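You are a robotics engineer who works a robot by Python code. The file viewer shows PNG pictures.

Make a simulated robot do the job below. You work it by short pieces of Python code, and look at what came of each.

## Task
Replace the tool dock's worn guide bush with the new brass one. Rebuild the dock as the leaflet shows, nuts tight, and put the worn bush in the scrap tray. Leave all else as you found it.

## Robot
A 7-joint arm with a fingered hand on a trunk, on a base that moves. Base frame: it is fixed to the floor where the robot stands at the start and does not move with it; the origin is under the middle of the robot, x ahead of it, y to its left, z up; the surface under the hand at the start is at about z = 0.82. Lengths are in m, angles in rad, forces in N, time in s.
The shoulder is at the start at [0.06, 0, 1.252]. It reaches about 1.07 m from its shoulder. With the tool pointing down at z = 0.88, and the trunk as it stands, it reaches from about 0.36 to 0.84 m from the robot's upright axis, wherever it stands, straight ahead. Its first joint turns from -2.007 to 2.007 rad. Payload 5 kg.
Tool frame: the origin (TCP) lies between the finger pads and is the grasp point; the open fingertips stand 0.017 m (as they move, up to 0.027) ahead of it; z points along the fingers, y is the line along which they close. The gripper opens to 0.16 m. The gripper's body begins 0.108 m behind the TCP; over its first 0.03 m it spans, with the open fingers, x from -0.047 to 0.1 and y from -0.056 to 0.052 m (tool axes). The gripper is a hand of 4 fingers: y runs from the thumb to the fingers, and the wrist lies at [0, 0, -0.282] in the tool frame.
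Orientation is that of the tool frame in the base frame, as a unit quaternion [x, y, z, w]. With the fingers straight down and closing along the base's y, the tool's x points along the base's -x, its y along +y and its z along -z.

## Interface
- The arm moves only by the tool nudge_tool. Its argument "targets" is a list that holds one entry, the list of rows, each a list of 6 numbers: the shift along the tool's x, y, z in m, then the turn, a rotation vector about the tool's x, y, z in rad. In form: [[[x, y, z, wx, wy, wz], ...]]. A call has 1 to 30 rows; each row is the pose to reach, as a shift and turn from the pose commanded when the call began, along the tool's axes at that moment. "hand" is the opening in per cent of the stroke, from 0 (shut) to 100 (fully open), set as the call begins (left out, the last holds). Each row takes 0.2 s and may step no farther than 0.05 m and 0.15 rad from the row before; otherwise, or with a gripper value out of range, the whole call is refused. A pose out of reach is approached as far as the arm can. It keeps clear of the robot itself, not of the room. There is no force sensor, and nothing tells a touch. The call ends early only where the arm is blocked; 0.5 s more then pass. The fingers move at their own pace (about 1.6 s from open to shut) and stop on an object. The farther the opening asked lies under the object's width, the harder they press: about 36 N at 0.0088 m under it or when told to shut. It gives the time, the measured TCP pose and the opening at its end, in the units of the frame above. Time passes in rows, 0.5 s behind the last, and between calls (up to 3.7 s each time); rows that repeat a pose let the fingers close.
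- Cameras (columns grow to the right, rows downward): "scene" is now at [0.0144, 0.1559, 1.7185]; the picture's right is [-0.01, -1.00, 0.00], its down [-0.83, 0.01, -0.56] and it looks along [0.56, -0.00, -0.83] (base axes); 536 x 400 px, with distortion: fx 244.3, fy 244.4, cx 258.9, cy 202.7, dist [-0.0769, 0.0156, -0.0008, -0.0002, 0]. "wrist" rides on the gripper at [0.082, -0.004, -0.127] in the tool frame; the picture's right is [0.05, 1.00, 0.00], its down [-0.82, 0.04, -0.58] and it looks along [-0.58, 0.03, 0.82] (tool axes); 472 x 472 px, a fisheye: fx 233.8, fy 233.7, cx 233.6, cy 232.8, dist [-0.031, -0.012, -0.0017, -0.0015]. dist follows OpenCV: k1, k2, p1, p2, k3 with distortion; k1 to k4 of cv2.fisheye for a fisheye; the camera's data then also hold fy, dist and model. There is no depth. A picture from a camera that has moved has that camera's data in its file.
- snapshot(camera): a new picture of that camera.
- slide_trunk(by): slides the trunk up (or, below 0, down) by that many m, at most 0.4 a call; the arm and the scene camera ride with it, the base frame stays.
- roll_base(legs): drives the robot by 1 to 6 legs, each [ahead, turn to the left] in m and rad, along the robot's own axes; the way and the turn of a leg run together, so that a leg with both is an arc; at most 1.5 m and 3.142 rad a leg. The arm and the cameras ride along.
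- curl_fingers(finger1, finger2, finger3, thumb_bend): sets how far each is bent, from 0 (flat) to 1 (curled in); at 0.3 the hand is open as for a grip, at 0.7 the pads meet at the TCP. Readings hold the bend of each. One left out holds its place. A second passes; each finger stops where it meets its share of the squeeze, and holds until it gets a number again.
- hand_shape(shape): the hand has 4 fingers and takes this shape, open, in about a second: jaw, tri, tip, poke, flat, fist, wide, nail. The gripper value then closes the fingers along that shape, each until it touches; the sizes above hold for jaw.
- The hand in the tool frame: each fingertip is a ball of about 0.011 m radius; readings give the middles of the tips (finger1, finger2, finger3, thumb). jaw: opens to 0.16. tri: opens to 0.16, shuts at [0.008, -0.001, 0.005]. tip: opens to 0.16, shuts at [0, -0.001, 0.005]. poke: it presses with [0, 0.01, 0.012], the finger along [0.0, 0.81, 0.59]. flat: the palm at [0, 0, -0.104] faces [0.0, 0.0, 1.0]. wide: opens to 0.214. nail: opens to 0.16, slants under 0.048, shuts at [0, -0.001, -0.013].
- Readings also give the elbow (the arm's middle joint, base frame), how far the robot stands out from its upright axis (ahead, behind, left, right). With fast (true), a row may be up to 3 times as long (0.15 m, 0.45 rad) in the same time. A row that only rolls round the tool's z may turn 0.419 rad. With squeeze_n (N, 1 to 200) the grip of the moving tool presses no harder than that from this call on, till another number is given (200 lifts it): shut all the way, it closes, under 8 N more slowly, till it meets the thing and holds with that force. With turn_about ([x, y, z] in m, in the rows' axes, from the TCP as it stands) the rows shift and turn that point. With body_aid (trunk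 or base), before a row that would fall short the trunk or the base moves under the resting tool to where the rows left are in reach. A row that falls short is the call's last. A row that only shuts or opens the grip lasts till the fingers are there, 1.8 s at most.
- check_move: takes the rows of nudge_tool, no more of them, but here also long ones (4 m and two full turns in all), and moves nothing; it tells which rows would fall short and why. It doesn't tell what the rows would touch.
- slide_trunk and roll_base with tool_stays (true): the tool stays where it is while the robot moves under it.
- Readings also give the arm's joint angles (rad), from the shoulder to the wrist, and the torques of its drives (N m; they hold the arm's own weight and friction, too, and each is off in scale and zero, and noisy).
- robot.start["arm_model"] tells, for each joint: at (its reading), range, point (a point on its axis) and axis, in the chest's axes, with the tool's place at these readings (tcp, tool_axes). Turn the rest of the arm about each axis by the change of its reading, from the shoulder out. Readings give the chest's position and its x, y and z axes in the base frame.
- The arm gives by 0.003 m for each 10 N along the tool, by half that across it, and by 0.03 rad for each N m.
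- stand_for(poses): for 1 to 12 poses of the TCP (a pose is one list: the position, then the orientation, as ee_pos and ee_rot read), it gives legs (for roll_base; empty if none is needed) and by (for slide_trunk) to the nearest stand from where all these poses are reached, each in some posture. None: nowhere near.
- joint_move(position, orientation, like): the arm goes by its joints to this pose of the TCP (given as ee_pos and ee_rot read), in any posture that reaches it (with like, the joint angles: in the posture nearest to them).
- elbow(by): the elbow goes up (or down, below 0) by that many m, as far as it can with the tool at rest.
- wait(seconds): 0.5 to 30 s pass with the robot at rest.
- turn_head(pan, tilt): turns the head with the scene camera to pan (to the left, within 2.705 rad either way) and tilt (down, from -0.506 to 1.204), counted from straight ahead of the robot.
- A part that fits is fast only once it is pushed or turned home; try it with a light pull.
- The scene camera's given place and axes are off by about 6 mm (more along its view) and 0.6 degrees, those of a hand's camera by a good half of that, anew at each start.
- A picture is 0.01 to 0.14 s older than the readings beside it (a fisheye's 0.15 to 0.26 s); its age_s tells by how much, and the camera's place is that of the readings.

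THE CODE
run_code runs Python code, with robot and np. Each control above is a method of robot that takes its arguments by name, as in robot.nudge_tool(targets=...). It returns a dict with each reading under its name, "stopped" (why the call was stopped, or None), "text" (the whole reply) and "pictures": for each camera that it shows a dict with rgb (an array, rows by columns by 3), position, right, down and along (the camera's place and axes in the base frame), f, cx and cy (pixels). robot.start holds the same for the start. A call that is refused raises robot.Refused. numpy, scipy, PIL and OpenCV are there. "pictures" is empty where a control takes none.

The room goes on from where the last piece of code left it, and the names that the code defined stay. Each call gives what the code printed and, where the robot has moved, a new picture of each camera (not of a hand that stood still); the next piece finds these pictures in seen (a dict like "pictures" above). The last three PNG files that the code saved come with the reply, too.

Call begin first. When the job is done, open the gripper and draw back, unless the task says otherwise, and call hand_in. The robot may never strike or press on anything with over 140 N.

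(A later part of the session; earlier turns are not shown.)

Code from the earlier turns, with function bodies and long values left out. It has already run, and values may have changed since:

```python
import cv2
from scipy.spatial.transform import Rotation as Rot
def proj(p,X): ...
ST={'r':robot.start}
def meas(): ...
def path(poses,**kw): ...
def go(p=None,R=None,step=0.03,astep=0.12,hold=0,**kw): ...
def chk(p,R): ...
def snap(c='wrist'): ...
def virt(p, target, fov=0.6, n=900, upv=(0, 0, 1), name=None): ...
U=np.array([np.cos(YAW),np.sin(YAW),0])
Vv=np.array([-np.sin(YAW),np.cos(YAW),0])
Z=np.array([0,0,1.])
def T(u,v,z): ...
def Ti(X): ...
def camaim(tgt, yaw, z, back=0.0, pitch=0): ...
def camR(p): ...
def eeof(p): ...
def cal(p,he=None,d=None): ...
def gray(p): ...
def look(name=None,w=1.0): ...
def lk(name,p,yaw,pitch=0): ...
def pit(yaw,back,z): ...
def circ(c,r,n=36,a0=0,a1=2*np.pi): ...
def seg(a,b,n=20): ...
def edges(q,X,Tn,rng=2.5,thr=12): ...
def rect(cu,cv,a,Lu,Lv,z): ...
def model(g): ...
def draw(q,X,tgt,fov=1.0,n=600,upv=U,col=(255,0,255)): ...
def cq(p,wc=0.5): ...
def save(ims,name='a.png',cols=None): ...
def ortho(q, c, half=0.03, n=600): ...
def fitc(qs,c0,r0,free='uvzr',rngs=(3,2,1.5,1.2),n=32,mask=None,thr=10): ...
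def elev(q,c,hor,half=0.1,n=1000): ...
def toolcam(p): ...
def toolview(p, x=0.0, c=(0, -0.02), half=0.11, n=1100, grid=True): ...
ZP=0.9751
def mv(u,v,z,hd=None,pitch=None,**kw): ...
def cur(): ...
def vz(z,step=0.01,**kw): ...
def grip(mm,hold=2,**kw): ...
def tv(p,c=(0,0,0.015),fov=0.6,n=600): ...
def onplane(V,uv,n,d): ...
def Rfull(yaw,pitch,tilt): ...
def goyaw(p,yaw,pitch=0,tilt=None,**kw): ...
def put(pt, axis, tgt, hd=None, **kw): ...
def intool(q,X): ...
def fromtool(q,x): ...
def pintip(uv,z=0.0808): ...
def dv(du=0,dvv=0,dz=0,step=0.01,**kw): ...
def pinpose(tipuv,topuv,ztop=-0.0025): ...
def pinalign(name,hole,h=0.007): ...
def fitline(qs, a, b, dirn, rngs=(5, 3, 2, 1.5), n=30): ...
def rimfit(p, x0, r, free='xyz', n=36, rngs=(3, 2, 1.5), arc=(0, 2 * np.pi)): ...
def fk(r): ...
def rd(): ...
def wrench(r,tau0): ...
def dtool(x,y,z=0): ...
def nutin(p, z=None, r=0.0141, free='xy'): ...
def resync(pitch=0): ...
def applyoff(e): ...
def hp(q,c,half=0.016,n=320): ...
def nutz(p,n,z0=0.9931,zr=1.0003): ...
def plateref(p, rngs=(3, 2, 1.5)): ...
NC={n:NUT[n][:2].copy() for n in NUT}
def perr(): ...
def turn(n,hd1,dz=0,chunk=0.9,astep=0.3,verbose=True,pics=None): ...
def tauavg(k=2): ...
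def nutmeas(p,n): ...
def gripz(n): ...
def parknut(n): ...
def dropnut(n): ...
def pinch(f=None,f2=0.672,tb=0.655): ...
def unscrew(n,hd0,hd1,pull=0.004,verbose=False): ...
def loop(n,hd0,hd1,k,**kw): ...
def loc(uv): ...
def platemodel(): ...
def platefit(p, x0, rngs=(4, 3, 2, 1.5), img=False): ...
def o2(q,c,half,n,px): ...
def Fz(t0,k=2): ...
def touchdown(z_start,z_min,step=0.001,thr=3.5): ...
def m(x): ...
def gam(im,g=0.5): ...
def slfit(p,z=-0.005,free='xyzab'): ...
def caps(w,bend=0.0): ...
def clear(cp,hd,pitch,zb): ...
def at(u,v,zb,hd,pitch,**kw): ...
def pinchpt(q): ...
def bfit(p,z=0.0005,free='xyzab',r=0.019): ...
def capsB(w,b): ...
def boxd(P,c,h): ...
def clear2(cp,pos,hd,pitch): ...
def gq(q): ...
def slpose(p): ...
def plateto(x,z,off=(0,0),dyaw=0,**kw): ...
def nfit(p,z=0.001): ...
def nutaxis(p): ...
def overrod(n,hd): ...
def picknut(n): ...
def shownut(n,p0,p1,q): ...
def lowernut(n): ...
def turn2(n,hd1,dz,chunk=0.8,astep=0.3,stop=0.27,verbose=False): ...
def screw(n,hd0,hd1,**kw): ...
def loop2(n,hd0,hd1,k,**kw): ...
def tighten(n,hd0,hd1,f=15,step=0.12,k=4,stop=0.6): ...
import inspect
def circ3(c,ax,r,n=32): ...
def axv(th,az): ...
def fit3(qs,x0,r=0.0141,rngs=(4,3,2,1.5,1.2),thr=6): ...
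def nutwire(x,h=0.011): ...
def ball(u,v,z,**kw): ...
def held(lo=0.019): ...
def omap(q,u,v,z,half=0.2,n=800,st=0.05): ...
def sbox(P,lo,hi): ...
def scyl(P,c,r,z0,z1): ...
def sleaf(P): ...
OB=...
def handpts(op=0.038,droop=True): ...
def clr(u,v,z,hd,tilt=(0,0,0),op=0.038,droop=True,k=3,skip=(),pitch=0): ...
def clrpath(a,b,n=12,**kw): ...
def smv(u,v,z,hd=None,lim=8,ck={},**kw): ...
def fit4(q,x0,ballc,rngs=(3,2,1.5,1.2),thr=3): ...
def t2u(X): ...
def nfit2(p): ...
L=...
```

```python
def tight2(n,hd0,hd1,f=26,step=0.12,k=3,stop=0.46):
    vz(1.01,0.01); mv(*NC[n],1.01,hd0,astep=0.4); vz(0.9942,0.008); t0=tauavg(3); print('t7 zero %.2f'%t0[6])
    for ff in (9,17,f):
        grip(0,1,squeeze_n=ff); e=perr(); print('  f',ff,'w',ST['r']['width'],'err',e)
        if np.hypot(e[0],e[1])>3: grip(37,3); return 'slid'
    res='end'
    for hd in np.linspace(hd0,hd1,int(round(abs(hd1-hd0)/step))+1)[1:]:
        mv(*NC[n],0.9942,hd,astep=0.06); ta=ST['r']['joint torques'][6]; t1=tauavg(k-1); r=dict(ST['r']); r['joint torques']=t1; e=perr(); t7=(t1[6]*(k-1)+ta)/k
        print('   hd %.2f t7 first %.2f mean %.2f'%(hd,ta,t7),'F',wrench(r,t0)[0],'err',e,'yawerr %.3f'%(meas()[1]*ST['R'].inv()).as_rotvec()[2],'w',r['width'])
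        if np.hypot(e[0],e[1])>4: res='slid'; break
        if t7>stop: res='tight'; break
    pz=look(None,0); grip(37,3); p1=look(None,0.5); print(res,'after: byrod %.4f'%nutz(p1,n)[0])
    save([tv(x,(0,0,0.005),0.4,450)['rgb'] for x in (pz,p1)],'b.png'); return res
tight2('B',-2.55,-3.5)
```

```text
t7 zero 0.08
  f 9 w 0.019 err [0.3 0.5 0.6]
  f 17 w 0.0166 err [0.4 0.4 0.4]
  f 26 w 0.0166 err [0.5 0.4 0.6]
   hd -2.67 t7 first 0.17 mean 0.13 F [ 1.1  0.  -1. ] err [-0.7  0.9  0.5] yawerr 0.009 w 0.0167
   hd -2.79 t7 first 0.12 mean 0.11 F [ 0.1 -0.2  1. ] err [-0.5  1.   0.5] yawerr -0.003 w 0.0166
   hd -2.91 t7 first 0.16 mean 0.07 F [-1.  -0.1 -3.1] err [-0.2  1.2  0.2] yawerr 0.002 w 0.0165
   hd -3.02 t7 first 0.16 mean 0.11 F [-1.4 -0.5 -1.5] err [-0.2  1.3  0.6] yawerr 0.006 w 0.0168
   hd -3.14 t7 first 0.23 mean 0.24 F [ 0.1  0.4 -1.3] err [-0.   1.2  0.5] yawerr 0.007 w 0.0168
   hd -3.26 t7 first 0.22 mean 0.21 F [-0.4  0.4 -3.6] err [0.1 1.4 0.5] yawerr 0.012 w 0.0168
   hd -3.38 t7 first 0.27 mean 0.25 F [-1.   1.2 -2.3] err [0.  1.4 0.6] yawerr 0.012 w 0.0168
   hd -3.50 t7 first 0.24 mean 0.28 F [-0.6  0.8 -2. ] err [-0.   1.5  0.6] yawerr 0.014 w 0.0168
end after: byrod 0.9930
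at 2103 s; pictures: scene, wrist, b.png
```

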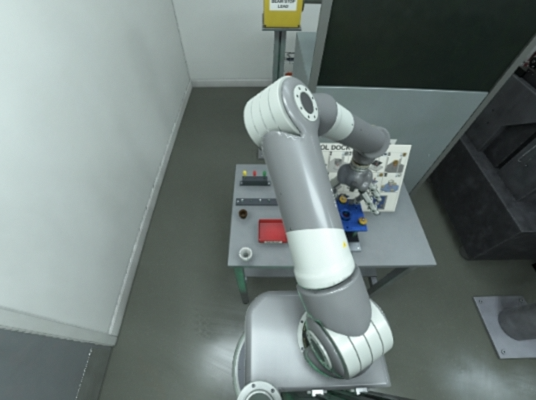

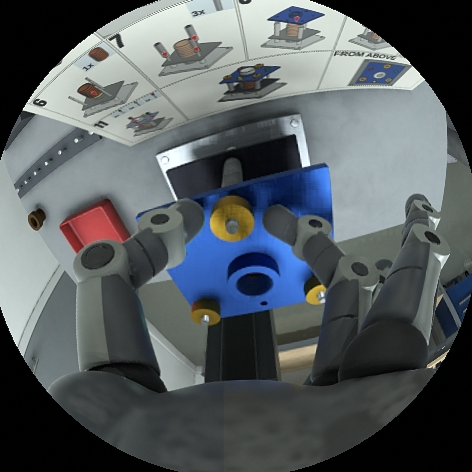

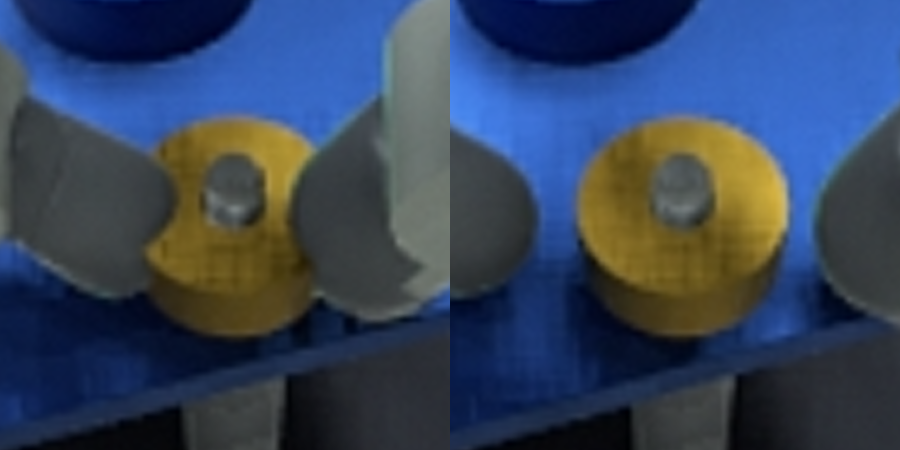

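```python
tight2('B',-2.45,-3.5)
```

```text
t7 zero 0.06
  f 9 w 0.0211 err [-0.6  0.7  2.1]
  f 17 w 0.018 err [-0.6  0.5  1.8]
  f 26 w 0.0175 err [-0.6  0.5  1.9]
   hd -2.57 t7 first 0.30 mean 0.28 F [-0.1 -0.  -0.2] err [-0.7  0.6  1.9] yawerr 0.005 w 0.0176
   hd -2.68 t7 first 0.11 mean 0.23 F [-0.2 -0.1  0.6] err [-0.7  0.7  2. ] yawerr 0.011 w 0.0176
   hd -2.80 t7 first 0.20 mean 0.27 F [-0.8  0.4 -0.9] err [-0.6  0.7  2. ] yawerr 0.011 w 0.0176
   hd -2.92 t7 first 0.35 mean 0.38 F [-1.   0.1  0.2] err [-0.3  0.8  2. ] yawerr 0.010 w 0.0176
   hd -3.03 t7 first 0.31 mean 0.35 F [-1.   0.2 -1.1] err [-0.4  0.9  2. ] yawerr 0.009 w 0.0176
   hd -3.15 t7 first 0.37 mean 0.36 F [-1.5  0.3 -1.5] err [-0.4  0.8  2. ] yawerr 0.013 w 0.0176
   hd -3.27 t7 first 0.38 mean 0.40 F [-1.5  1.1 -1.3] err [-0.2  0.9  2. ] yawerr 0.016 w 0.0176
   hd -3.38 t7 first 0.36 mean 0.36 F [-1.7  1.3 -1.5] err [-0.2  1.   2. ] yawerr 0.016 w 0.0176
   hd -3.50 t7 first 0.44 mean 0.44 F [-2.   1.6 -1.8] err [-0.   1.1  2. ] yawerr 0.018 w 0.0176
end after: byrod 0.9930
at 2128 s; pictures: scene, wrist, b.png
```

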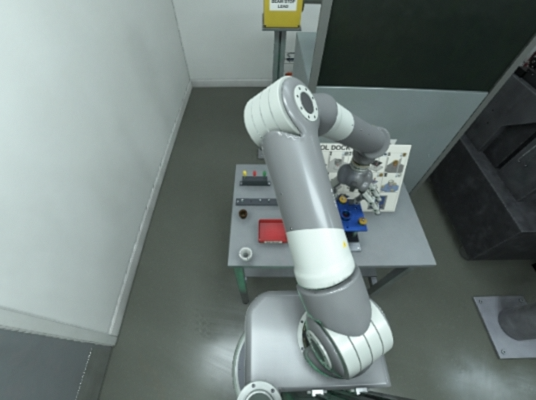

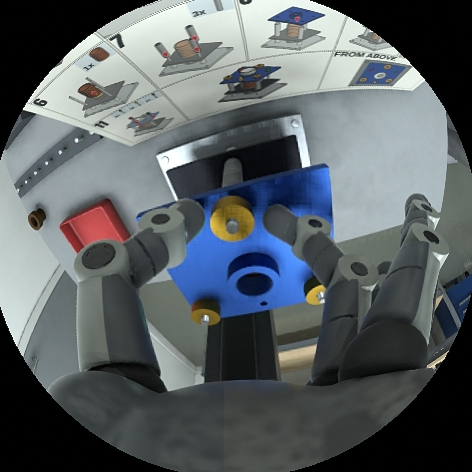

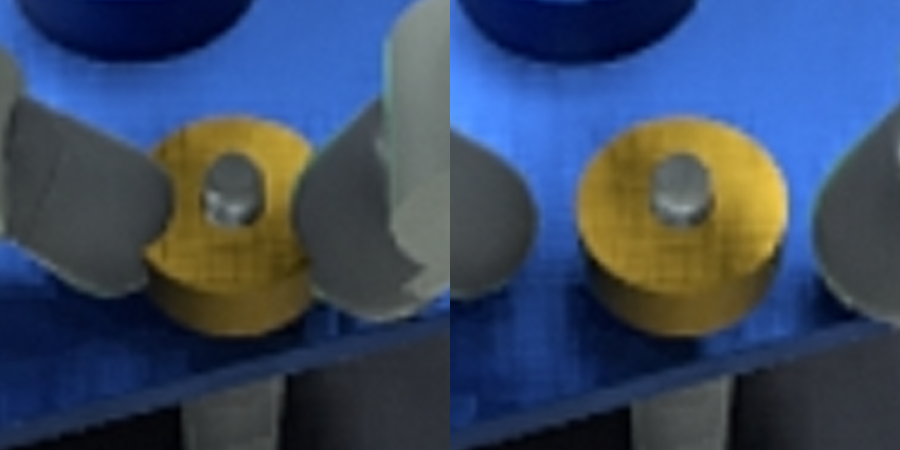

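```python
tight2('B',-2.5,-3.22,k=4,stop=0.49)
```

```text
t7 zero 0.05
  f 9 w 0.0144 err [-0.2  0.4  0. ]
  f 17 w 0.0143 err [-0.2  0.6  0.1]
  f 26 w 0.0144 err [-0.1  0.4  0.5]
   hd -2.62 t7 first 0.16 mean 0.15 F [ 0.3 -0.2 -0.9] err [-0.1  0.3  0.6] yawerr 0.004 w 0.0147
   hd -2.74 t7 first 0.39 mean 0.41 F [ 0.   0.4 -0.9] err [-0.3  0.2  0.6] yawerr 0.012 w 0.0148
   hd -2.86 t7 first 0.46 mean 0.51 F [ 1.5  1.2 -1.6] err [-0.2  0.2  0.6] yawerr 0.015 w 0.0148
tight after: byrod 0.9940
at 2144 s; pictures: scene, wrist, b.png
```

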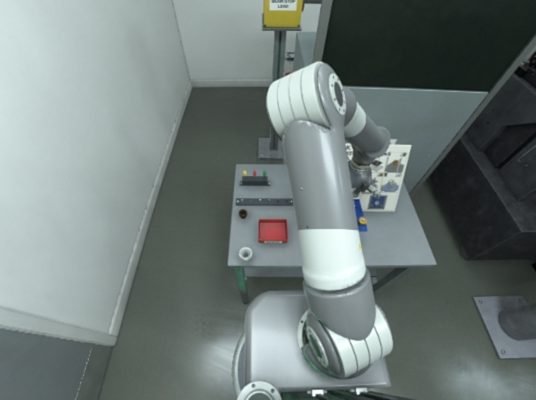

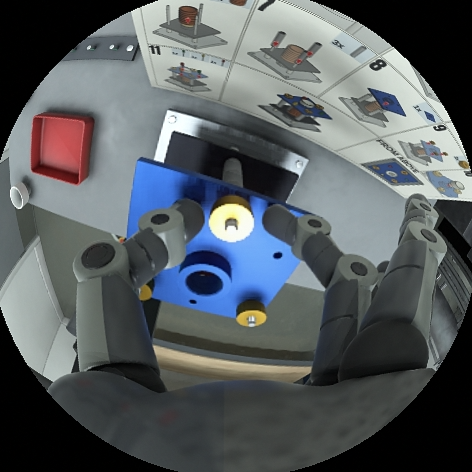

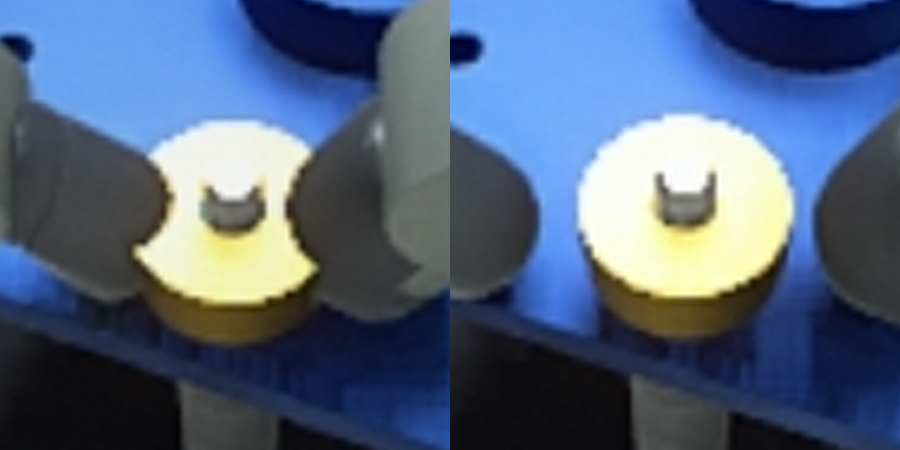

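```python
vz(1.03,0.01)
OB['rodB']=lambda P:np.minimum(scyl(P,NC['B'],0.0141,0.97,0.9931),scyl(P,NC['B'],0.004,0.97,1.001))
for n in ('FR','FL'):
    print(n,[(round(hd,1),clr(*NC[n],0.9942,hd,op=0.037,skip=('nut'+n,'dock'),k=1)[0][:2]) for hd in np.arange(0.4,-5.4,-0.2)])
```

```text
FR [(np.float64(0.4), (-8.6, 'nutFL')), (np.float64(0.2), (-8.9, 'nutFL')), (np.float64(0.0), (1.1, 'boss')), (np.float64(-0.2), (-8.9, 'nutFL')), (np.float64(-0.4), (-8.9, 'nutFL')), (np.float64(-0.6), (-7.0, 'boss')), (np.float64(-0.8), (-12.7, 'rodB')), (np.float64(-1.0), (-1.5, 'rodB')), (np.float64(-1.2), (-8.5, 'rodB')), (np.float64(-1.4), (-9.7, 'rodB')), (np.float64(-1.6), (3.1, 'rodB')), (np.float64(-1.8), (23.5, 'rodB')), (np.float64(-2.0), (32.1, 'boss')), (np.float64(-2.2), (33.1, 'boss')), (np.float64(-2.4), (27.2, 'boss')), (np.float64(-2.6), (20.7, 'boss')), (np.float64(-2.8), (13.8, 'boss')), (np.float64(-3.0), (7.1, 'boss')), (np.float64(-3.2), (1.3, 'boss')), (np.float64(-3.4), (-2.9, 'boss')), (np.float64(-3.6), (-4.6, 'boss')), (np.float64(-3.8), (-4.4, 'boss')), (np.float64(-4.0), (-2.1, 'boss')), (np.float64(-4.2), (2.6, 'boss')), (np.float64(-4.4), (8.7, 'boss')), (np.float64(-4.6), (15.5, 'boss')), (np.float64(-4.8), (22.3, 'boss')), (np.float64(-5.0), (28.7, 'boss')), (np.float64(-5.2), (34.5, 'boss')), (np.float64(-5.4), (30.8, 'boss'))]
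FL [(np.float64(0.4), (-5.0, 'boss')), (np.float64(0.2), (-3.0, 'boss')), (np.float64(0.0), (1.4, 'boss')), (np.float64(-0.2), (7.5, 'boss')), (np.float64(-0.4), (14.2, 'boss')), (np.float64(-0.6), (21.0, 'boss')), (np.float64(-0.8), (27.5, 'boss')), (np.float64(-1.0), (33.2, 'boss')), (np.float64(-1.2), (30.5, 'boss')), (np.float64(-1.4), (21.3, 'rodB')), (np.float64(-1.6), (0.8, 'rodB')), (np.float64(-1.8), (-12.1, 'rodB')), (np.float64(-2.0), (-6.8, 'rodB')), (np.float64(-2.2), (-3.8, 'rodB')), (np.float64(-2.4), (-13.3, 'rodB')), (np.float64(-2.6), (-7.6, 'boss')), (np.float64(-2.8), (-8.9, 'nutFR')), (np.float64(-3.0), (-8.9, 'nutFR')), (np.float64(-3.2), (0.8, 'nutFR')), (np.float64(-3.4), (-11.3, 'nutFR')), (np.float64(-3.6), (-6.9, 'nutFR')), (np.float64(-3.8), (13.8, 'nutFR')), (np.float64(-4.0), (28.6, 'boss')), (np.float64(-4.2), (34.0, 'boss')), (np.float64(-4.4), (29.5, 'boss')), (np.float64(-4.6), (23.3, 'boss')), (np.float64(-4.8), (16.6, 'boss')), (np.float64(-5.0), (9.7, 'boss')), (np.float64(-5.2), (3.4, 'boss')), (np.float64(-5.4), (-1.7, 'boss'))]
at 2145 s; pictures: scene, wrist
```

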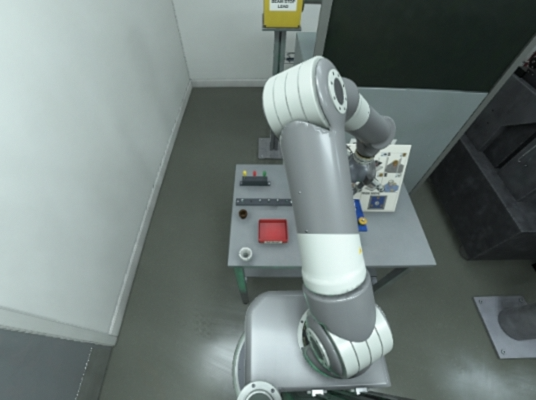

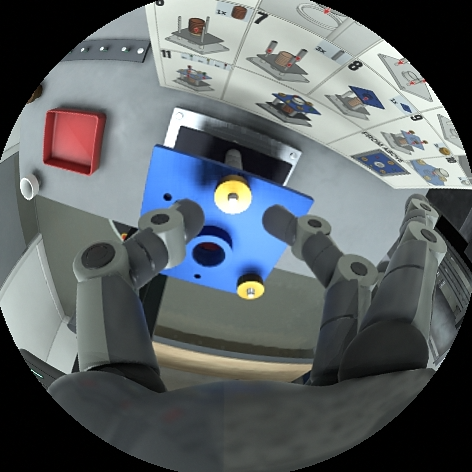

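```python
smv(*NC['FR'],1.035,-1.95,astep=0.14); print(tight2('FR',-1.95,-2.67,k=4,stop=0.49))
vz(1.035,0.01); smv(*NC['FL'],1.035,-0.5,astep=0.14); print(tight2('FL',-0.5,-1.22,k=4,stop=0.49))
```

```text
clear [(22.6, 'rodB', 'f2', 0.0), (25.1, 'boss', 'th', 0.25), (25.9, 'nutFR', 'th', 0.88)]
t7 zero -0.02
  f 9 w 0.0203 err [-1.   0.2  0.6]
  f 17 w 0.0187 err [-1.1 -0.1  0.5]
  f 26 w 0.0186 err [-1.1 -0.3  0.7]
   hd -2.07 t7 first 0.47 mean 0.43 F [-0.2  0.4 -3.9] err [-1.2  0.1  0.6] yawerr 0.010 w 0.0185
   hd -2.19 t7 first 0.51 mean 0.45 F [ 0.2  1.  -2.6] err [-1.  -0.   0.5] yawerr 0.014 w 0.0188
   hd -2.31 t7 first 0.38 mean 0.47 F [-0.9  0.8 -4.1] err [-1.1  0.   0.5] yawerr 0.014 w 0.0181
   hd -2.43 t7 first 0.61 mean 0.61 F [-1.1  0.7 -3.4] err [ 0.8 -0.2  1.7] yawerr 0.022 w 0.0184
tight after: byrod 0.9937
tight
  clear [(21.3, 'nutFL', 'f2', 0.83), (23.1, 'nutFR', 'f2', 0.12), (25.8, 'rodB', 'f1', 0.38)]
t7 zero 0.02
  f 9 w 0.0203 err [ 0.2  0.5 -0.6]
  f 17 w 0.0203 err [ 0.1  0.5 -0.4]
  f 26 w 0.0202 err [ 0.2  0.5 -0.3]
   hd -0.62 t7 first 0.31 mean 0.34 F [ 0.6 -3.2 -3.6] err [ 0.3  0.4 -0.4] yawerr 0.013 w 0.02
   hd -0.74 t7 first 0.39 mean 0.45 F [-1.9 -2.8  0.2] err [ 0.1 -0.5  1.4] yawerr 0.013 w 0.02
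   hd -0.86 t7 first 0.55 mean 0.54 F [-2.1 -3.1 -1.1] err [-0.2 -0.5  1.4] yawerr 0.017 w 0.02
tight after: byrod 0.9936
tight
at 2186 s; pictures: scene, wrist, b.png
```

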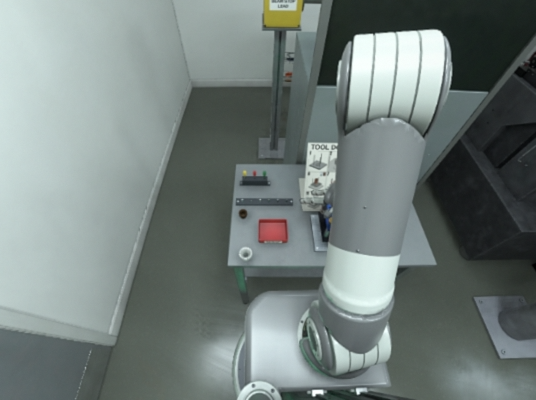

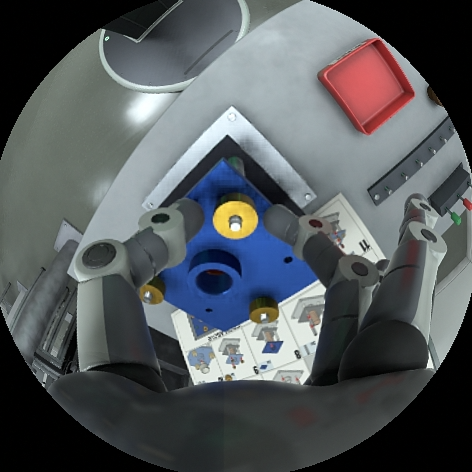

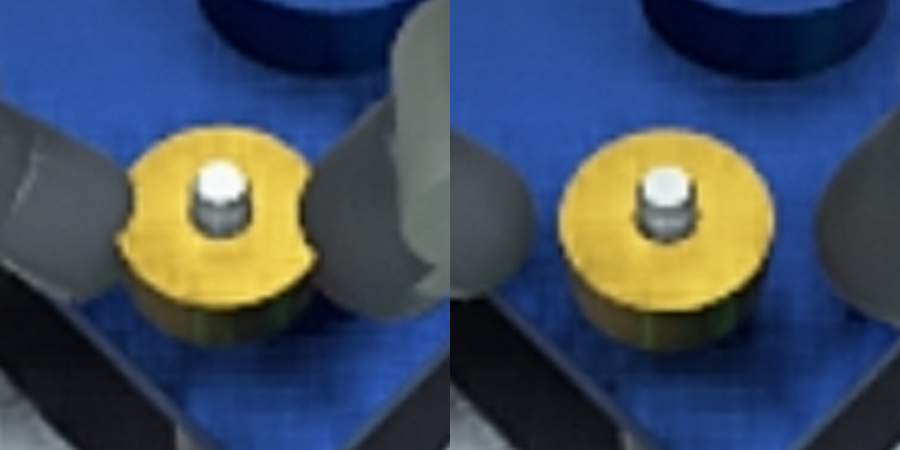

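```python
vz(1.05,0.012); grip(62,3,squeeze_n=10); ck=dict(op=0.062)
smv(-0.034,0.054,1.05,0.0,ck=ck,astep=0.14); pD=look('dock_nuts',0.7); qD=cq(pD)
print('boss',fitc([qD],(-0.0045,0,0.9913),0.0151,'uv'),fitc([qD],(-0.0045,0,0.9913),0.0225,'uvr'))
smv(-0.0942,0.3706,1.05,ck=ck); smv(-0.0942,0.3706,0.89,ck=ck,step=0.02); p=look('fun0',0.7); q=cq(p)
f=fitc([q],(-0.0942,0.3706,0.858),0.0242,'uv'); print(f, fit3([q],np.r_[f[0][:3],0.02,0],r=0.0242,rngs=(2,1.5))); 
save([draw(q,circ(T(*f[0][:3]),0.0242,24)[0],T(*f[0][:3]),0.7,600,upv=Z),draw(qD,circ(T(-0.0045,0,0.9913),0.0151,24)[0],T(-0.0045,0,0.9913),0.5,600,upv=Z)]); rd()
```

```text
clear [(44.4, 'boss', 'th', 1.0), (45.3, 'nutFL', 'f2', 0.0), (57.2, 'dock', 'f2', 0.0)]
boss (array([-0.0051,  0.0011,  0.9913,  0.0151]), 0.15, 20) (array([-0.0054,  0.0015,  0.9913,  0.0216]), 0.12, 16)
  clear [(34.2, 'nutFL', 'th', 0.12), (44.4, 'boss', 'th', 0.0), (58.8, 'dock', 'f2', 0.0)]
  clear [(19.4, 'funnel', 'f2', 1.0), (52.0, 'table', 'f2', 1.0), (52.8, 'tray', 'th', 1.0)]
(array([-0.0945,  0.3711,  0.858 ,  0.0242]), 0.14, 31) (array([-0.0943,  0.3711,  0.8576, -0.0081, -1.3037]), 0.09, 32)
  t 2196.6 w 0.0602 bend [0.02, 0.55, 0.02, 0.55] tips [[0.0302, 0.1239, -0.0142], [-0.0001, 0.0402, 0.006], [-0.0304, 0.1221, -0.0139], [-0.0003, -0.0426, 0.0042]] tau [-0.3, -19.79, -1.72, -4.6, -0.09, 0.19, 0.1]
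at 2197 s; pictures: scene, wrist, a.png
```

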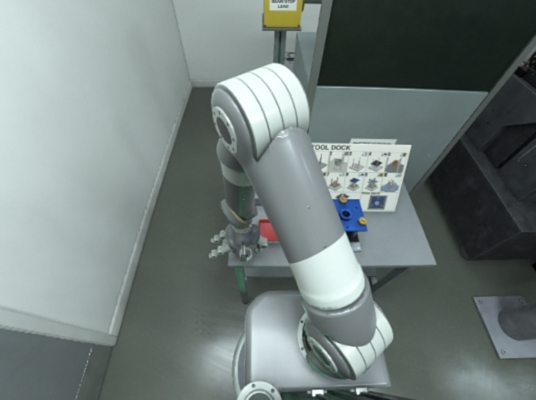

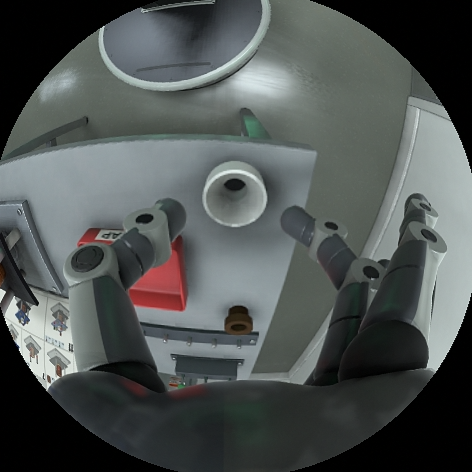

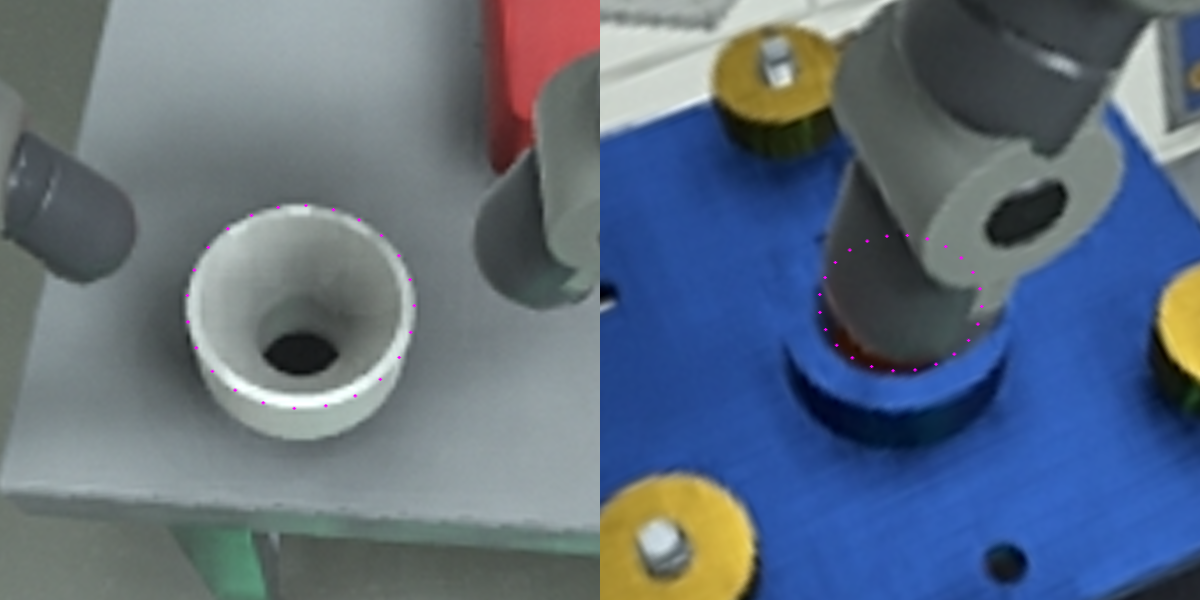

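```python
d=f[0][:2]-fromtool(q,(0,-0.001,0.03))[:2]; print(d); dv(*d); vz(0.8537,0.006); p0=look(None,0.6)
def ffit(p): return rimfit(p,(0,0,-0.0045),0.0242,'xyzab')
print(ffit(p0)); q0=cq(p0); f=fitc([q0],f[0][:3],0.0242,'uv'); d=f[0][:2]-fromtool(q0,(0,-0.001,0.005))[:2]; print(f,d); assert np.abs(d).max()<0.002; dv(*d)
grip(0,2,squeeze_n=9); rd(); p1=look(None,1.0); print(ffit(p1)); dv(dz=0.004,step=0.003); L=[p0,p1]
c=cur()
for k in range(2):
    mv(*(c+[0.004,-0.004,0.008]),step=0.02); mv(*c,step=0.02)
pk=look(None,2.0); print(ffit(pk)); rd(); L.append(pk)
save([tv(k,(0,0,0.005),0.7,500)['rgb'] for k in L])
```

```text
[0.0003 0.0019]
(array([ 0.0003, -0.0009, -0.0047, -0.0014,  0.0079,  0.0242]), 0.07, 36)
(array([-0.0947,  0.3713,  0.858 ,  0.0242]), 0.11, 31) [-0.0001  0.0002]
  t 2201.8 w 0.043 bend [0.19, 0.59, 0.16, 0.6] tips [[0.0303, 0.1042, 0.0005], [-0.0005, 0.0328, 0.006], [-0.0301, 0.107, -0.0018], [0.0, -0.0329, 0.0035]] tau [-0.02, -21.44, -0.84, -2.98, -0.02, 0.23, 0.12]
(array([ 0.0002,  0.0011, -0.0051,  0.0127,  0.0052,  0.0242]), 0.08, 36)
(array([ 0.0002,  0.0011, -0.0051,  0.0104,  0.0055,  0.0242]), 0.07, 36)
  t 2208.0 w 0.043 bend [0.26, 0.59, 0.27, 0.6] tips [[0.0302, 0.0946, 0.0051], [-0.0005, 0.0328, 0.006], [-0.0304, 0.0953, 0.0039], [0.0, -0.0329, 0.0035]] tau [-0.55, -20.77, -1.11, -3.68, -0.05, 0.09, 0.07]
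at 2208 s; pictures: scene, wrist, a.png
```

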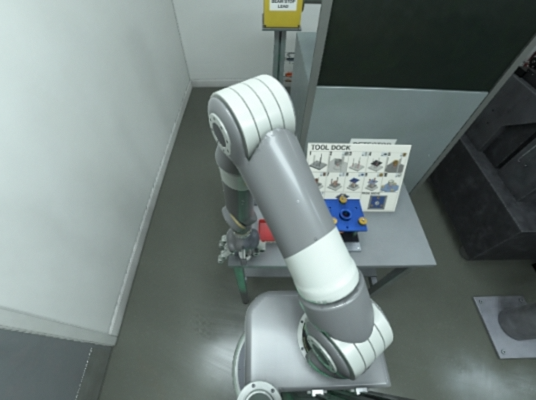

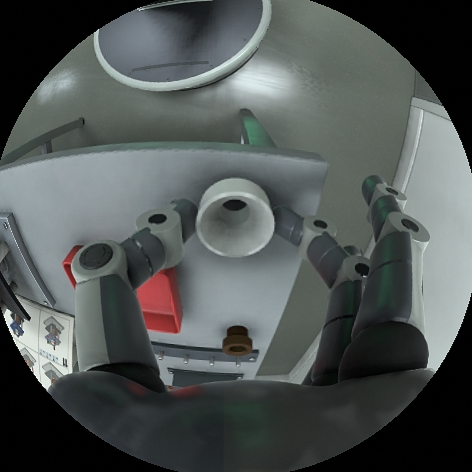

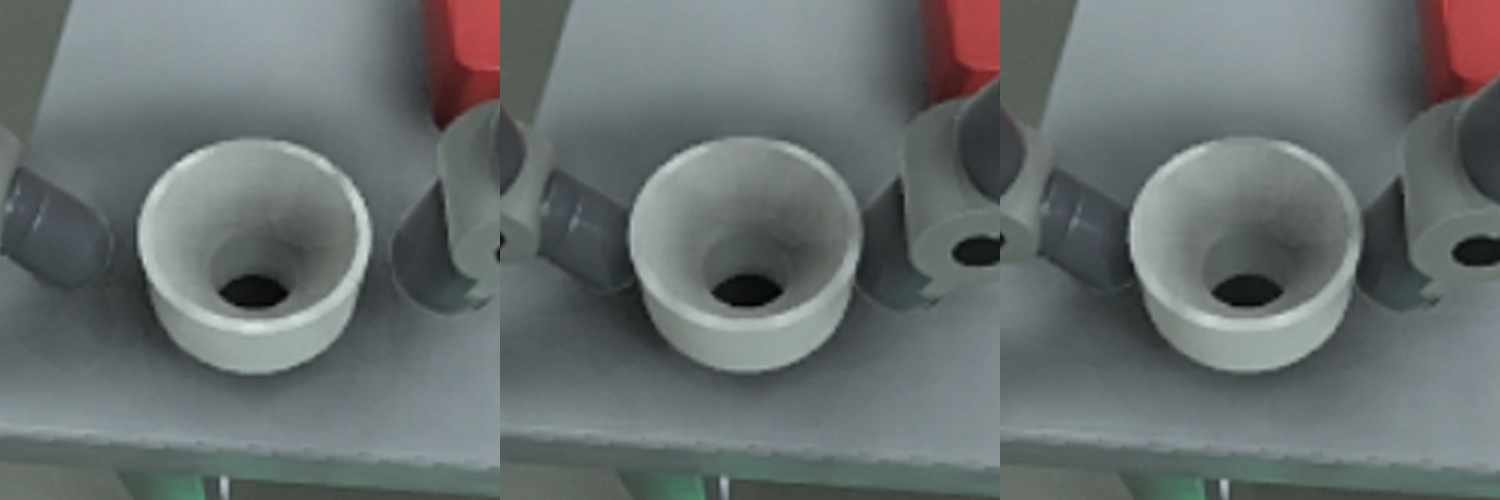

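```python
src=inspect.getsource(handpts).replace("[(xx,0.105,-0.001),(xx,0.098,-0.026),(xx,0.075,-0.062)]","[(xx,0.094,0.005),(xx,0.092,-0.022),(xx,0.075,-0.062)]"); exec(src)
del OB['funnel']; ck=dict(op=0.044)
smv(*cur()[:2],0.90,ck=ck,step=0.008); smv(0.0,0.27,0.92,ck=ck,step=0.012); held(0.038); smv(0.0,0.25,1.06,ck=ck,step=0.014); smv(-0.005,0.0005,1.06,ck=ck,step=0.014); held(0.038)
p=look(None,0.8); q=cq(p); ff=ffit(p); print(ff); x_=ff[0]; a=Rot.from_rotvec([x_[3],x_[4],0]).apply([0,0,1.]); foot=x_[:3]+a*0.0375
fb=fitc([q],(-0.005,0.0005,0.9913),0.0151,'uv',mask=lambda q,X:((X-T(-0.005,0,0.9913))@q['Rt'].apply([1,0,0]))>-0.008); print('boss',fb,'foot',fromtool(q,foot),q['Rt'].apply(a))
save([draw(q,np.vstack([circ(T(*fb[0][:3]),0.0151,24)[0],circ(T(*fromtool(q,foot)),0.014,24)[0]]),T(-0.005,0,1.01),0.7,700,upv=Z)])
```

```text
clear [(19.7, 'table', 'f2', 0.0), (42.0, 'tray', 'th', 0.0), (146.7, 'worn', 'f3', 0.0)]
  clear [(44.8, 'tray', 'th', 0.42), (62.0, 'table', 'f2', 0.0), (69.8, 'worn', 'f3', 1.0)]
gap 0.0433
  clear [(54.2, 'tray', 'f2', 0.0), (69.8, 'worn', 'f3', 0.0), (82.0, 'table', 'f2', 0.0)]
  clear [(47.4, 'nutFL', 'f2', 0.92), (51.9, 'boss', 'f2', 1.0), (53.2, 'nutFR', 'th', 1.0)]
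gap 0.0433
(array([ 0.0004,  0.001 , -0.0054,  0.0109,  0.0074,  0.0242]), 0.1, 31)
boss (array([-0.0054,  0.0012,  0.9913,  0.0151]), 0.13, 17) foot [-0.0057  0.0009  1.0274] [-0.0121 -0.011  -0.9999]
at 2220 s; pictures: scene, wrist, a.png
```

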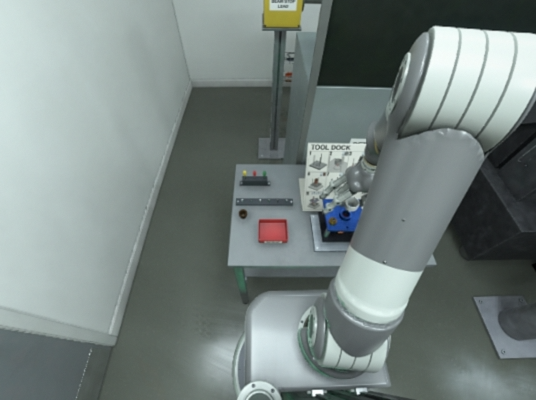

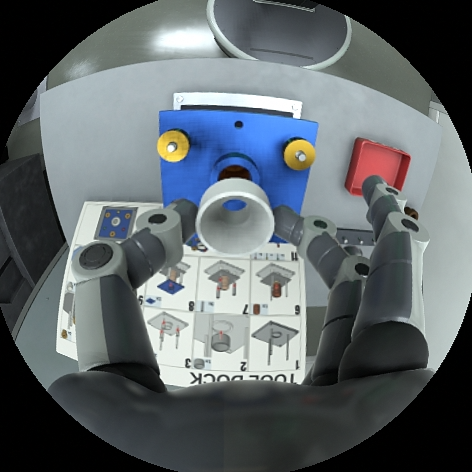

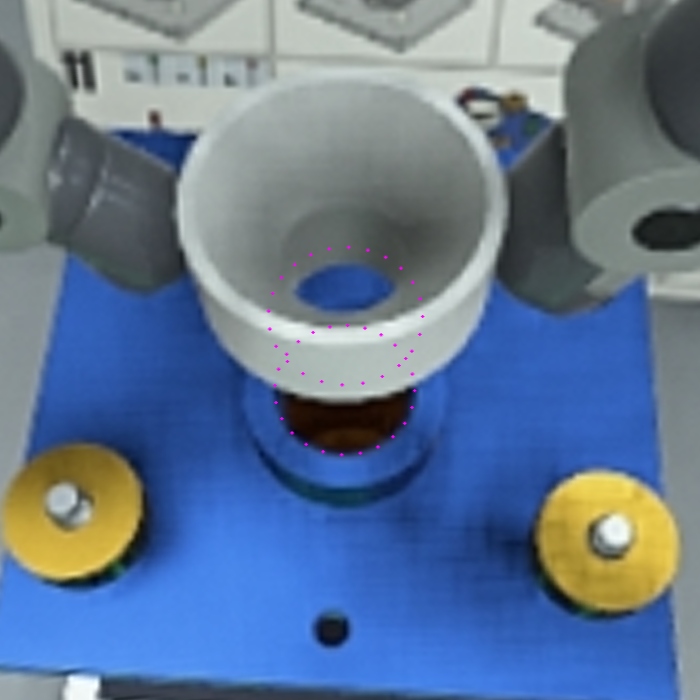

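```python
def refs(q): return np.array([fitc([q],np.r_[NC['FL'],0.9931],0.0141,'uv')[0][:2],fitc([q],np.r_[NC['FR'],0.9931],0.0141,'uv')[0][:2],fitc([q],(-0.0535,0.001,ZP),0.0035,'uv')[0][:2]])
r0=refs(q); print(r0); bc=fb[0][:2]+np.array([0.0003,-0.0003])
put(foot,a,np.r_[bc,0.9955],step=0.008); p=look(None,0.7); q=cq(p); r1=refs(q); print(r1-r0); ff=ffit(p); print(ff)
d=bc+(r1-r0).mean(0)-fromtool(q,foot)[:2]; print('d',d); assert np.abs(d).max()<0.002; dv(*d)
z0=cur()[2]-0.9955; t0=tauavg(2)
for z in (0.992,0.990,0.988,0.985,0.981,0.977,0.975,0.974,0.973,0.972):
    vz(z+z0,0.002); F=Fz(t0); print(z,round(cur()[2],4),F,perr())
    if F[2]>3.5: break
p2=look(None,0); print(ffit(p2),fromtool(cq(p2),ffit(p2)[0][:3])); save([tv(k,(0,0,0.015),0.8,600)['rgb'] for k in (p,p2)])
```

```text
[[-0.0347  0.0552]
 [-0.0366 -0.0527]
 [-0.0537  0.002 ]]
[[0.0008 0.0004]
 [0.0008 0.0003]
 [0.0009 0.0004]]
(array([ 0.0004,  0.001 , -0.0054,  0.0136,  0.0055,  0.0242]), 0.07, 36)
d [0.0009 0.0001]
0.992 1.0241 [ 0.2 -0.6 -0. ] [ 0.7 -0.1 -0.6]
0.99 1.0221 [-0.4 -0.3  0.7] [-1.4  0.2 -0.6]
0.988 1.0201 [ 0.3 -0.   1.2] [-1.7 -0.7  0.3]
0.985 1.0171 [ 0.1 -0.2  0.4] [ 0.6 -0.9 -0.4]
0.981 1.0131 [0.4 0.7 0.5] [0.3 0.4 1.3]
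0.977 1.0091 [0.7 0.2 0.6] [0.1 0.6 0.5]
0.975 1.0071 [1.1 0.4 1.3] [ 1.3 -0.2 -0.6]
0.974 1.0061 [1.3 0.6 1.5] [-0.6  0.8 -0.3]
0.973 1.0051 [1.1 0.1 3.3] [-0.8  0.7 -0.8]
0.972 1.0041 [1.3 0.5 4. ] [ 0.  -1.  -0.7]
(array([ 0.0013,  0.0013, -0.0044,  0.0074, -0.0037,  0.0242]), 0.14, 33) [-0.0051  0.0008  1.009 ]
at 2239 s; pictures: scene, wrist, a.png
```

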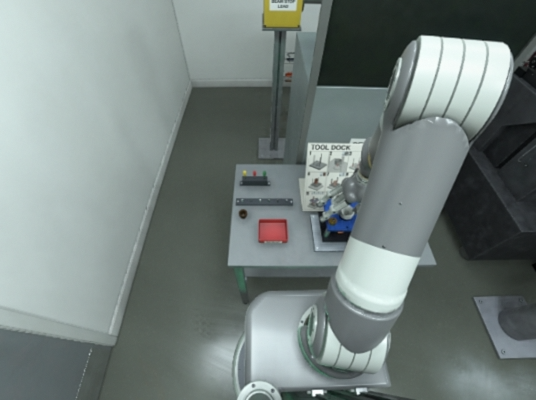

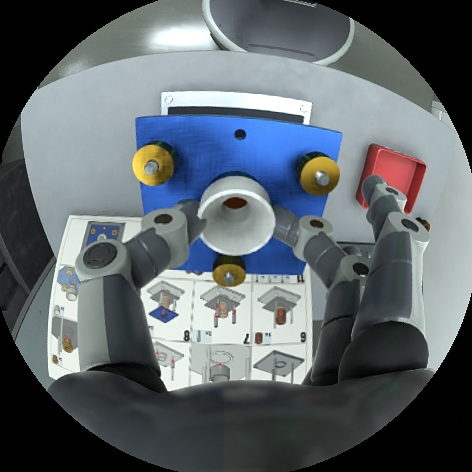

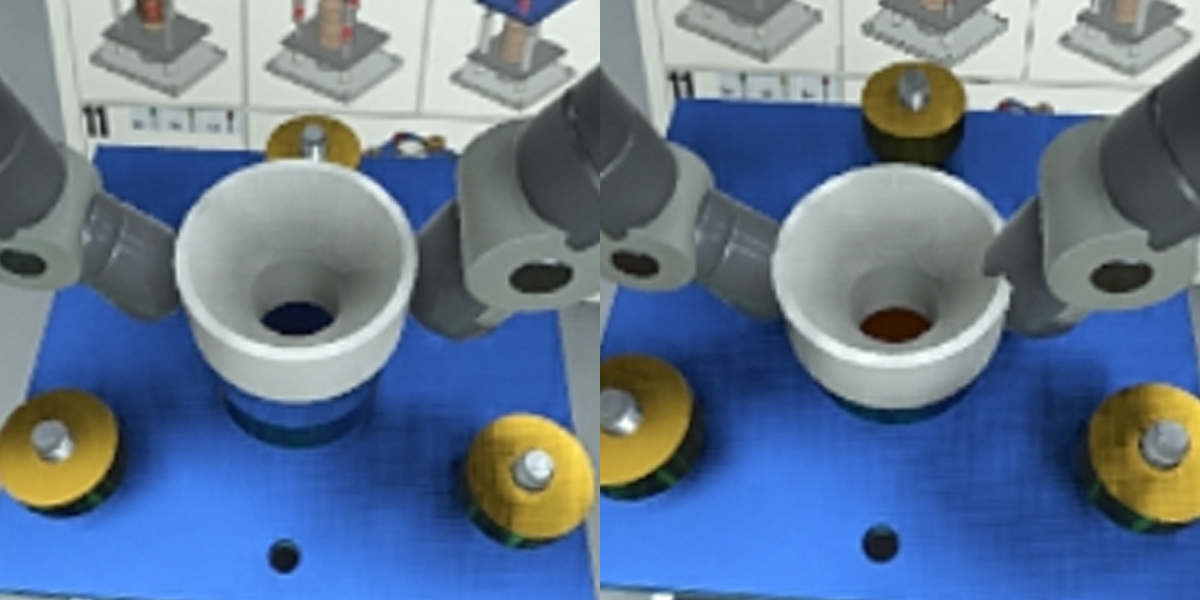

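```python
rd(); dv(dz=0.002,step=0.002); rd(); grip(62,4); rd(); p=look(None,0.6); q=cq(p)
print(fit3([q],(-0.005,0.0008,1.0114,0.02,0),r=0.0242,rngs=(3,2,1.5)))
save([tv(p,(0,0,0.015),0.8,600)['rgb']])
```

```text
t 2239.3 w 0.0378 bend [0.26, 0.61, 0.27, 0.61] tips [[0.0302, 0.0946, 0.0051], [-0.0002, 0.0292, 0.0049], [-0.0304, 0.0953, 0.0039], [-0.0005, -0.0292, 0.0044]] tau [-0.35, -17.39, -2.12, -6.24, -0.01, 0.49, 0.11]
  t 2239.7 w 0.0378 bend [0.26, 0.61, 0.27, 0.61] tips [[0.0302, 0.0946, 0.0051], [-0.0002, 0.0292, 0.0049], [-0.0304, 0.0953, 0.0039], [-0.0005, -0.0292, 0.0044]] tau [0.8, -18.3, -1.42, -7.68, 0.13, 0.2, 0.05]
  t 2241.7 w 0.061 bend [0.01, 0.55, 0.02, 0.55] tips [[0.0296, 0.1251, -0.015], [0.0003, 0.0414, 0.006], [-0.0301, 0.124, -0.0136], [0.0002, -0.0428, 0.0042]] tau [-1.48, -18.44, -1.49, -7.43, 0.01, 0.32, 0.04]
(array([-0.0048,  0.0007,  1.0103, -0.0097, -0.0723]), 0.13, 32)
at 2242 s; pictures: scene, wrist, a.png
```

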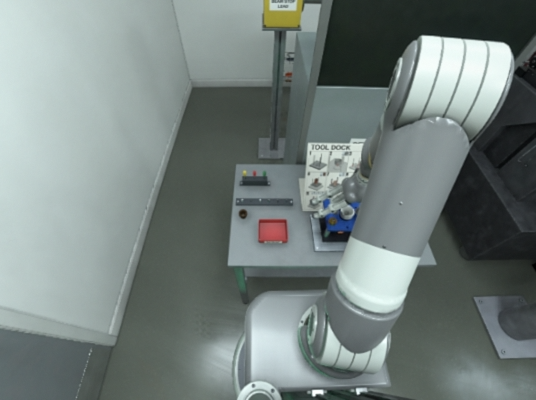

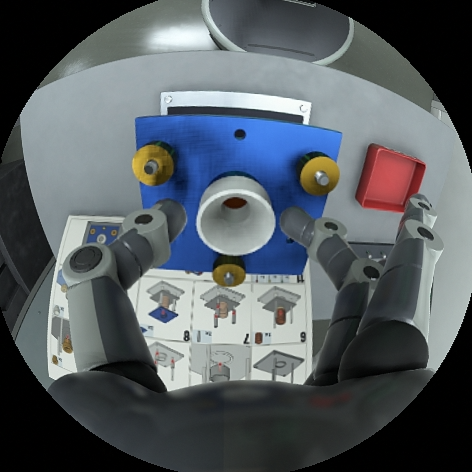

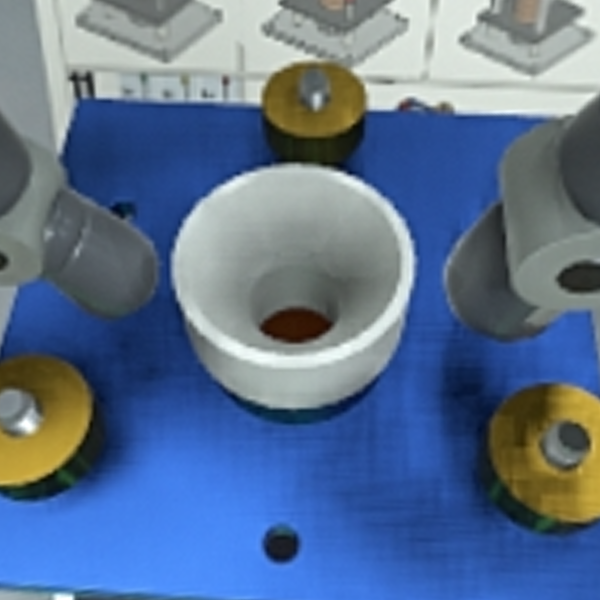

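```python
OB['funnel']=lambda P:scyl(P,(-0.005,0.0007),0.0245,0.99,1.011)
vz(1.06,0.008,tilt=[0,0,0]); grip(27,3); smv(0.03,0.0,1.075,ck=dict(op=0.027)); pH=look('dock_fun',0.8); qH=cq(pH)
PH2={}
for k,h in (('yel',(-0.0535,0.001)),('red',(0.032,0.0495)),('grn',(0.030,-0.0505))):
    f=fitc([qH],np.r_[h,ZP],0.0035,'uv'); print(k,f)
def leafview(q,v0,v1,s0,s1,n=900):
    s=np.array([0.543,1]);s/=np.linalg.norm(s); m=int(n*(s1-s0)/(v0-v1))
    vv,ss=np.meshgrid(np.linspace(v0,v1,n),np.linspace(s1,s0,m)); X=T(0,0,0)+(0.116+ss*s[0])[...,None]*U+vv[...,None]*Vv+(0.822+ss*s[1])[...,None]*Z
    uv=proj(q,X.reshape(-1,3)).reshape(m,n,2).astype(np.float32); return cv2.remap(q['rgb'],uv[...,0],uv[...,1],cv2.INTER_CUBIC)
smv(0.12,-0.17,1.06,-1.0,ck=dict(op=0.027),astep=0.14); pL=look('leaf_top',0.8); qL=cq(pL)
save([leafview(qL,-0.06,-0.28,0.0,0.16)])
```

```text
clear [(31.5, 'funnel', 'f2', 0.0), (51.2, 'boss', 'f2', 0.0), (53.9, 'nutFL', 'f1', 0.0)]
yel (array([-0.0527,  0.001 ,  0.9751,  0.0035]), 0.27, 32)
red (array([0.032 , 0.0495, 0.9751, 0.0035]), 0.13, 28)
grn (array([ 0.0303, -0.0505,  0.9751,  0.0035]), 0.08, 32)
  clear [(-0.7, 'leaflet', 'f3', 1.0), (48.7, 'funnel', 'f2', 0.04), (53.8, 'rodB', 'f2', 0.21)]
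Traceback (most recent call last):
  File "code154", line 10, in <module>
    smv(0.12,-0.17,1.06,-1.0,ck=dict(op=0.027),astep=0.14); pL=look('leaf_top',0.8); qL=cq(pL)
    ~~~^^^^^^^^^^^^^^^^^^^^^^^^^^^^^^^^^^^^^^^^^^^^^^^^^^^
  File "code119", line 55, in smv
    assert c[0][0]>lim,'too near'
           ^^^^^^^^^^^
AssertionError: too near
at 2248 s; pictures: scene, wrist
```

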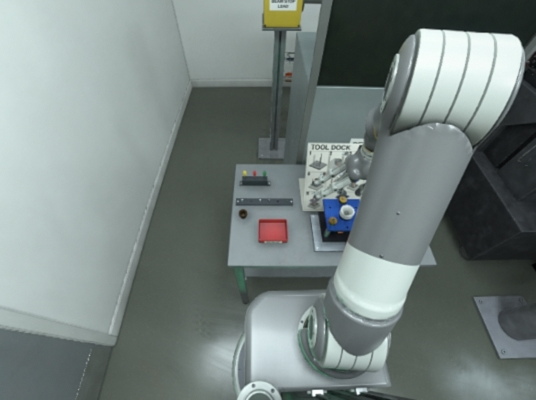

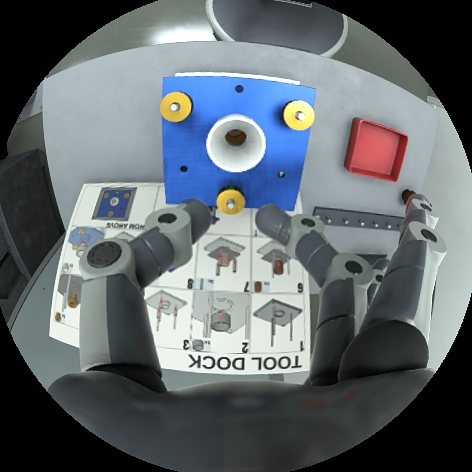

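```python
ck=dict(op=0.027)
smv(0.06,-0.255,1.075,0.0,ck=ck); smv(0.06,-0.255,0.93,0.0,ck=ck,step=0.02); pL=look('leaf_top',0.8); qL=cq(pL)
smv(0.06,-0.255,1.12,0.0,ck=ck,step=0.025)
save([leafview(qL,-0.10,-0.28,0.0,0.13)])
```

```text
clear [(48.0, 'funnel', 'f2', 0.08), (58.6, 'rodB', 'f3', 0.38), (66.2, 'nutFL', 'f1', 0.12)]
  clear [(38.0, 'dock', 'f1', 0.79), (61.0, 'leaflet', 'f3', 1.0), (74.8, 'nutFR', 'f1', 0.67)]
  clear [(38.0, 'dock', 'f1', 0.0), (61.0, 'leaflet', 'f3', 0.0), (74.8, 'nutFR', 'f1', 0.12)]
at 2255 s; pictures: scene, wrist, a.png
```

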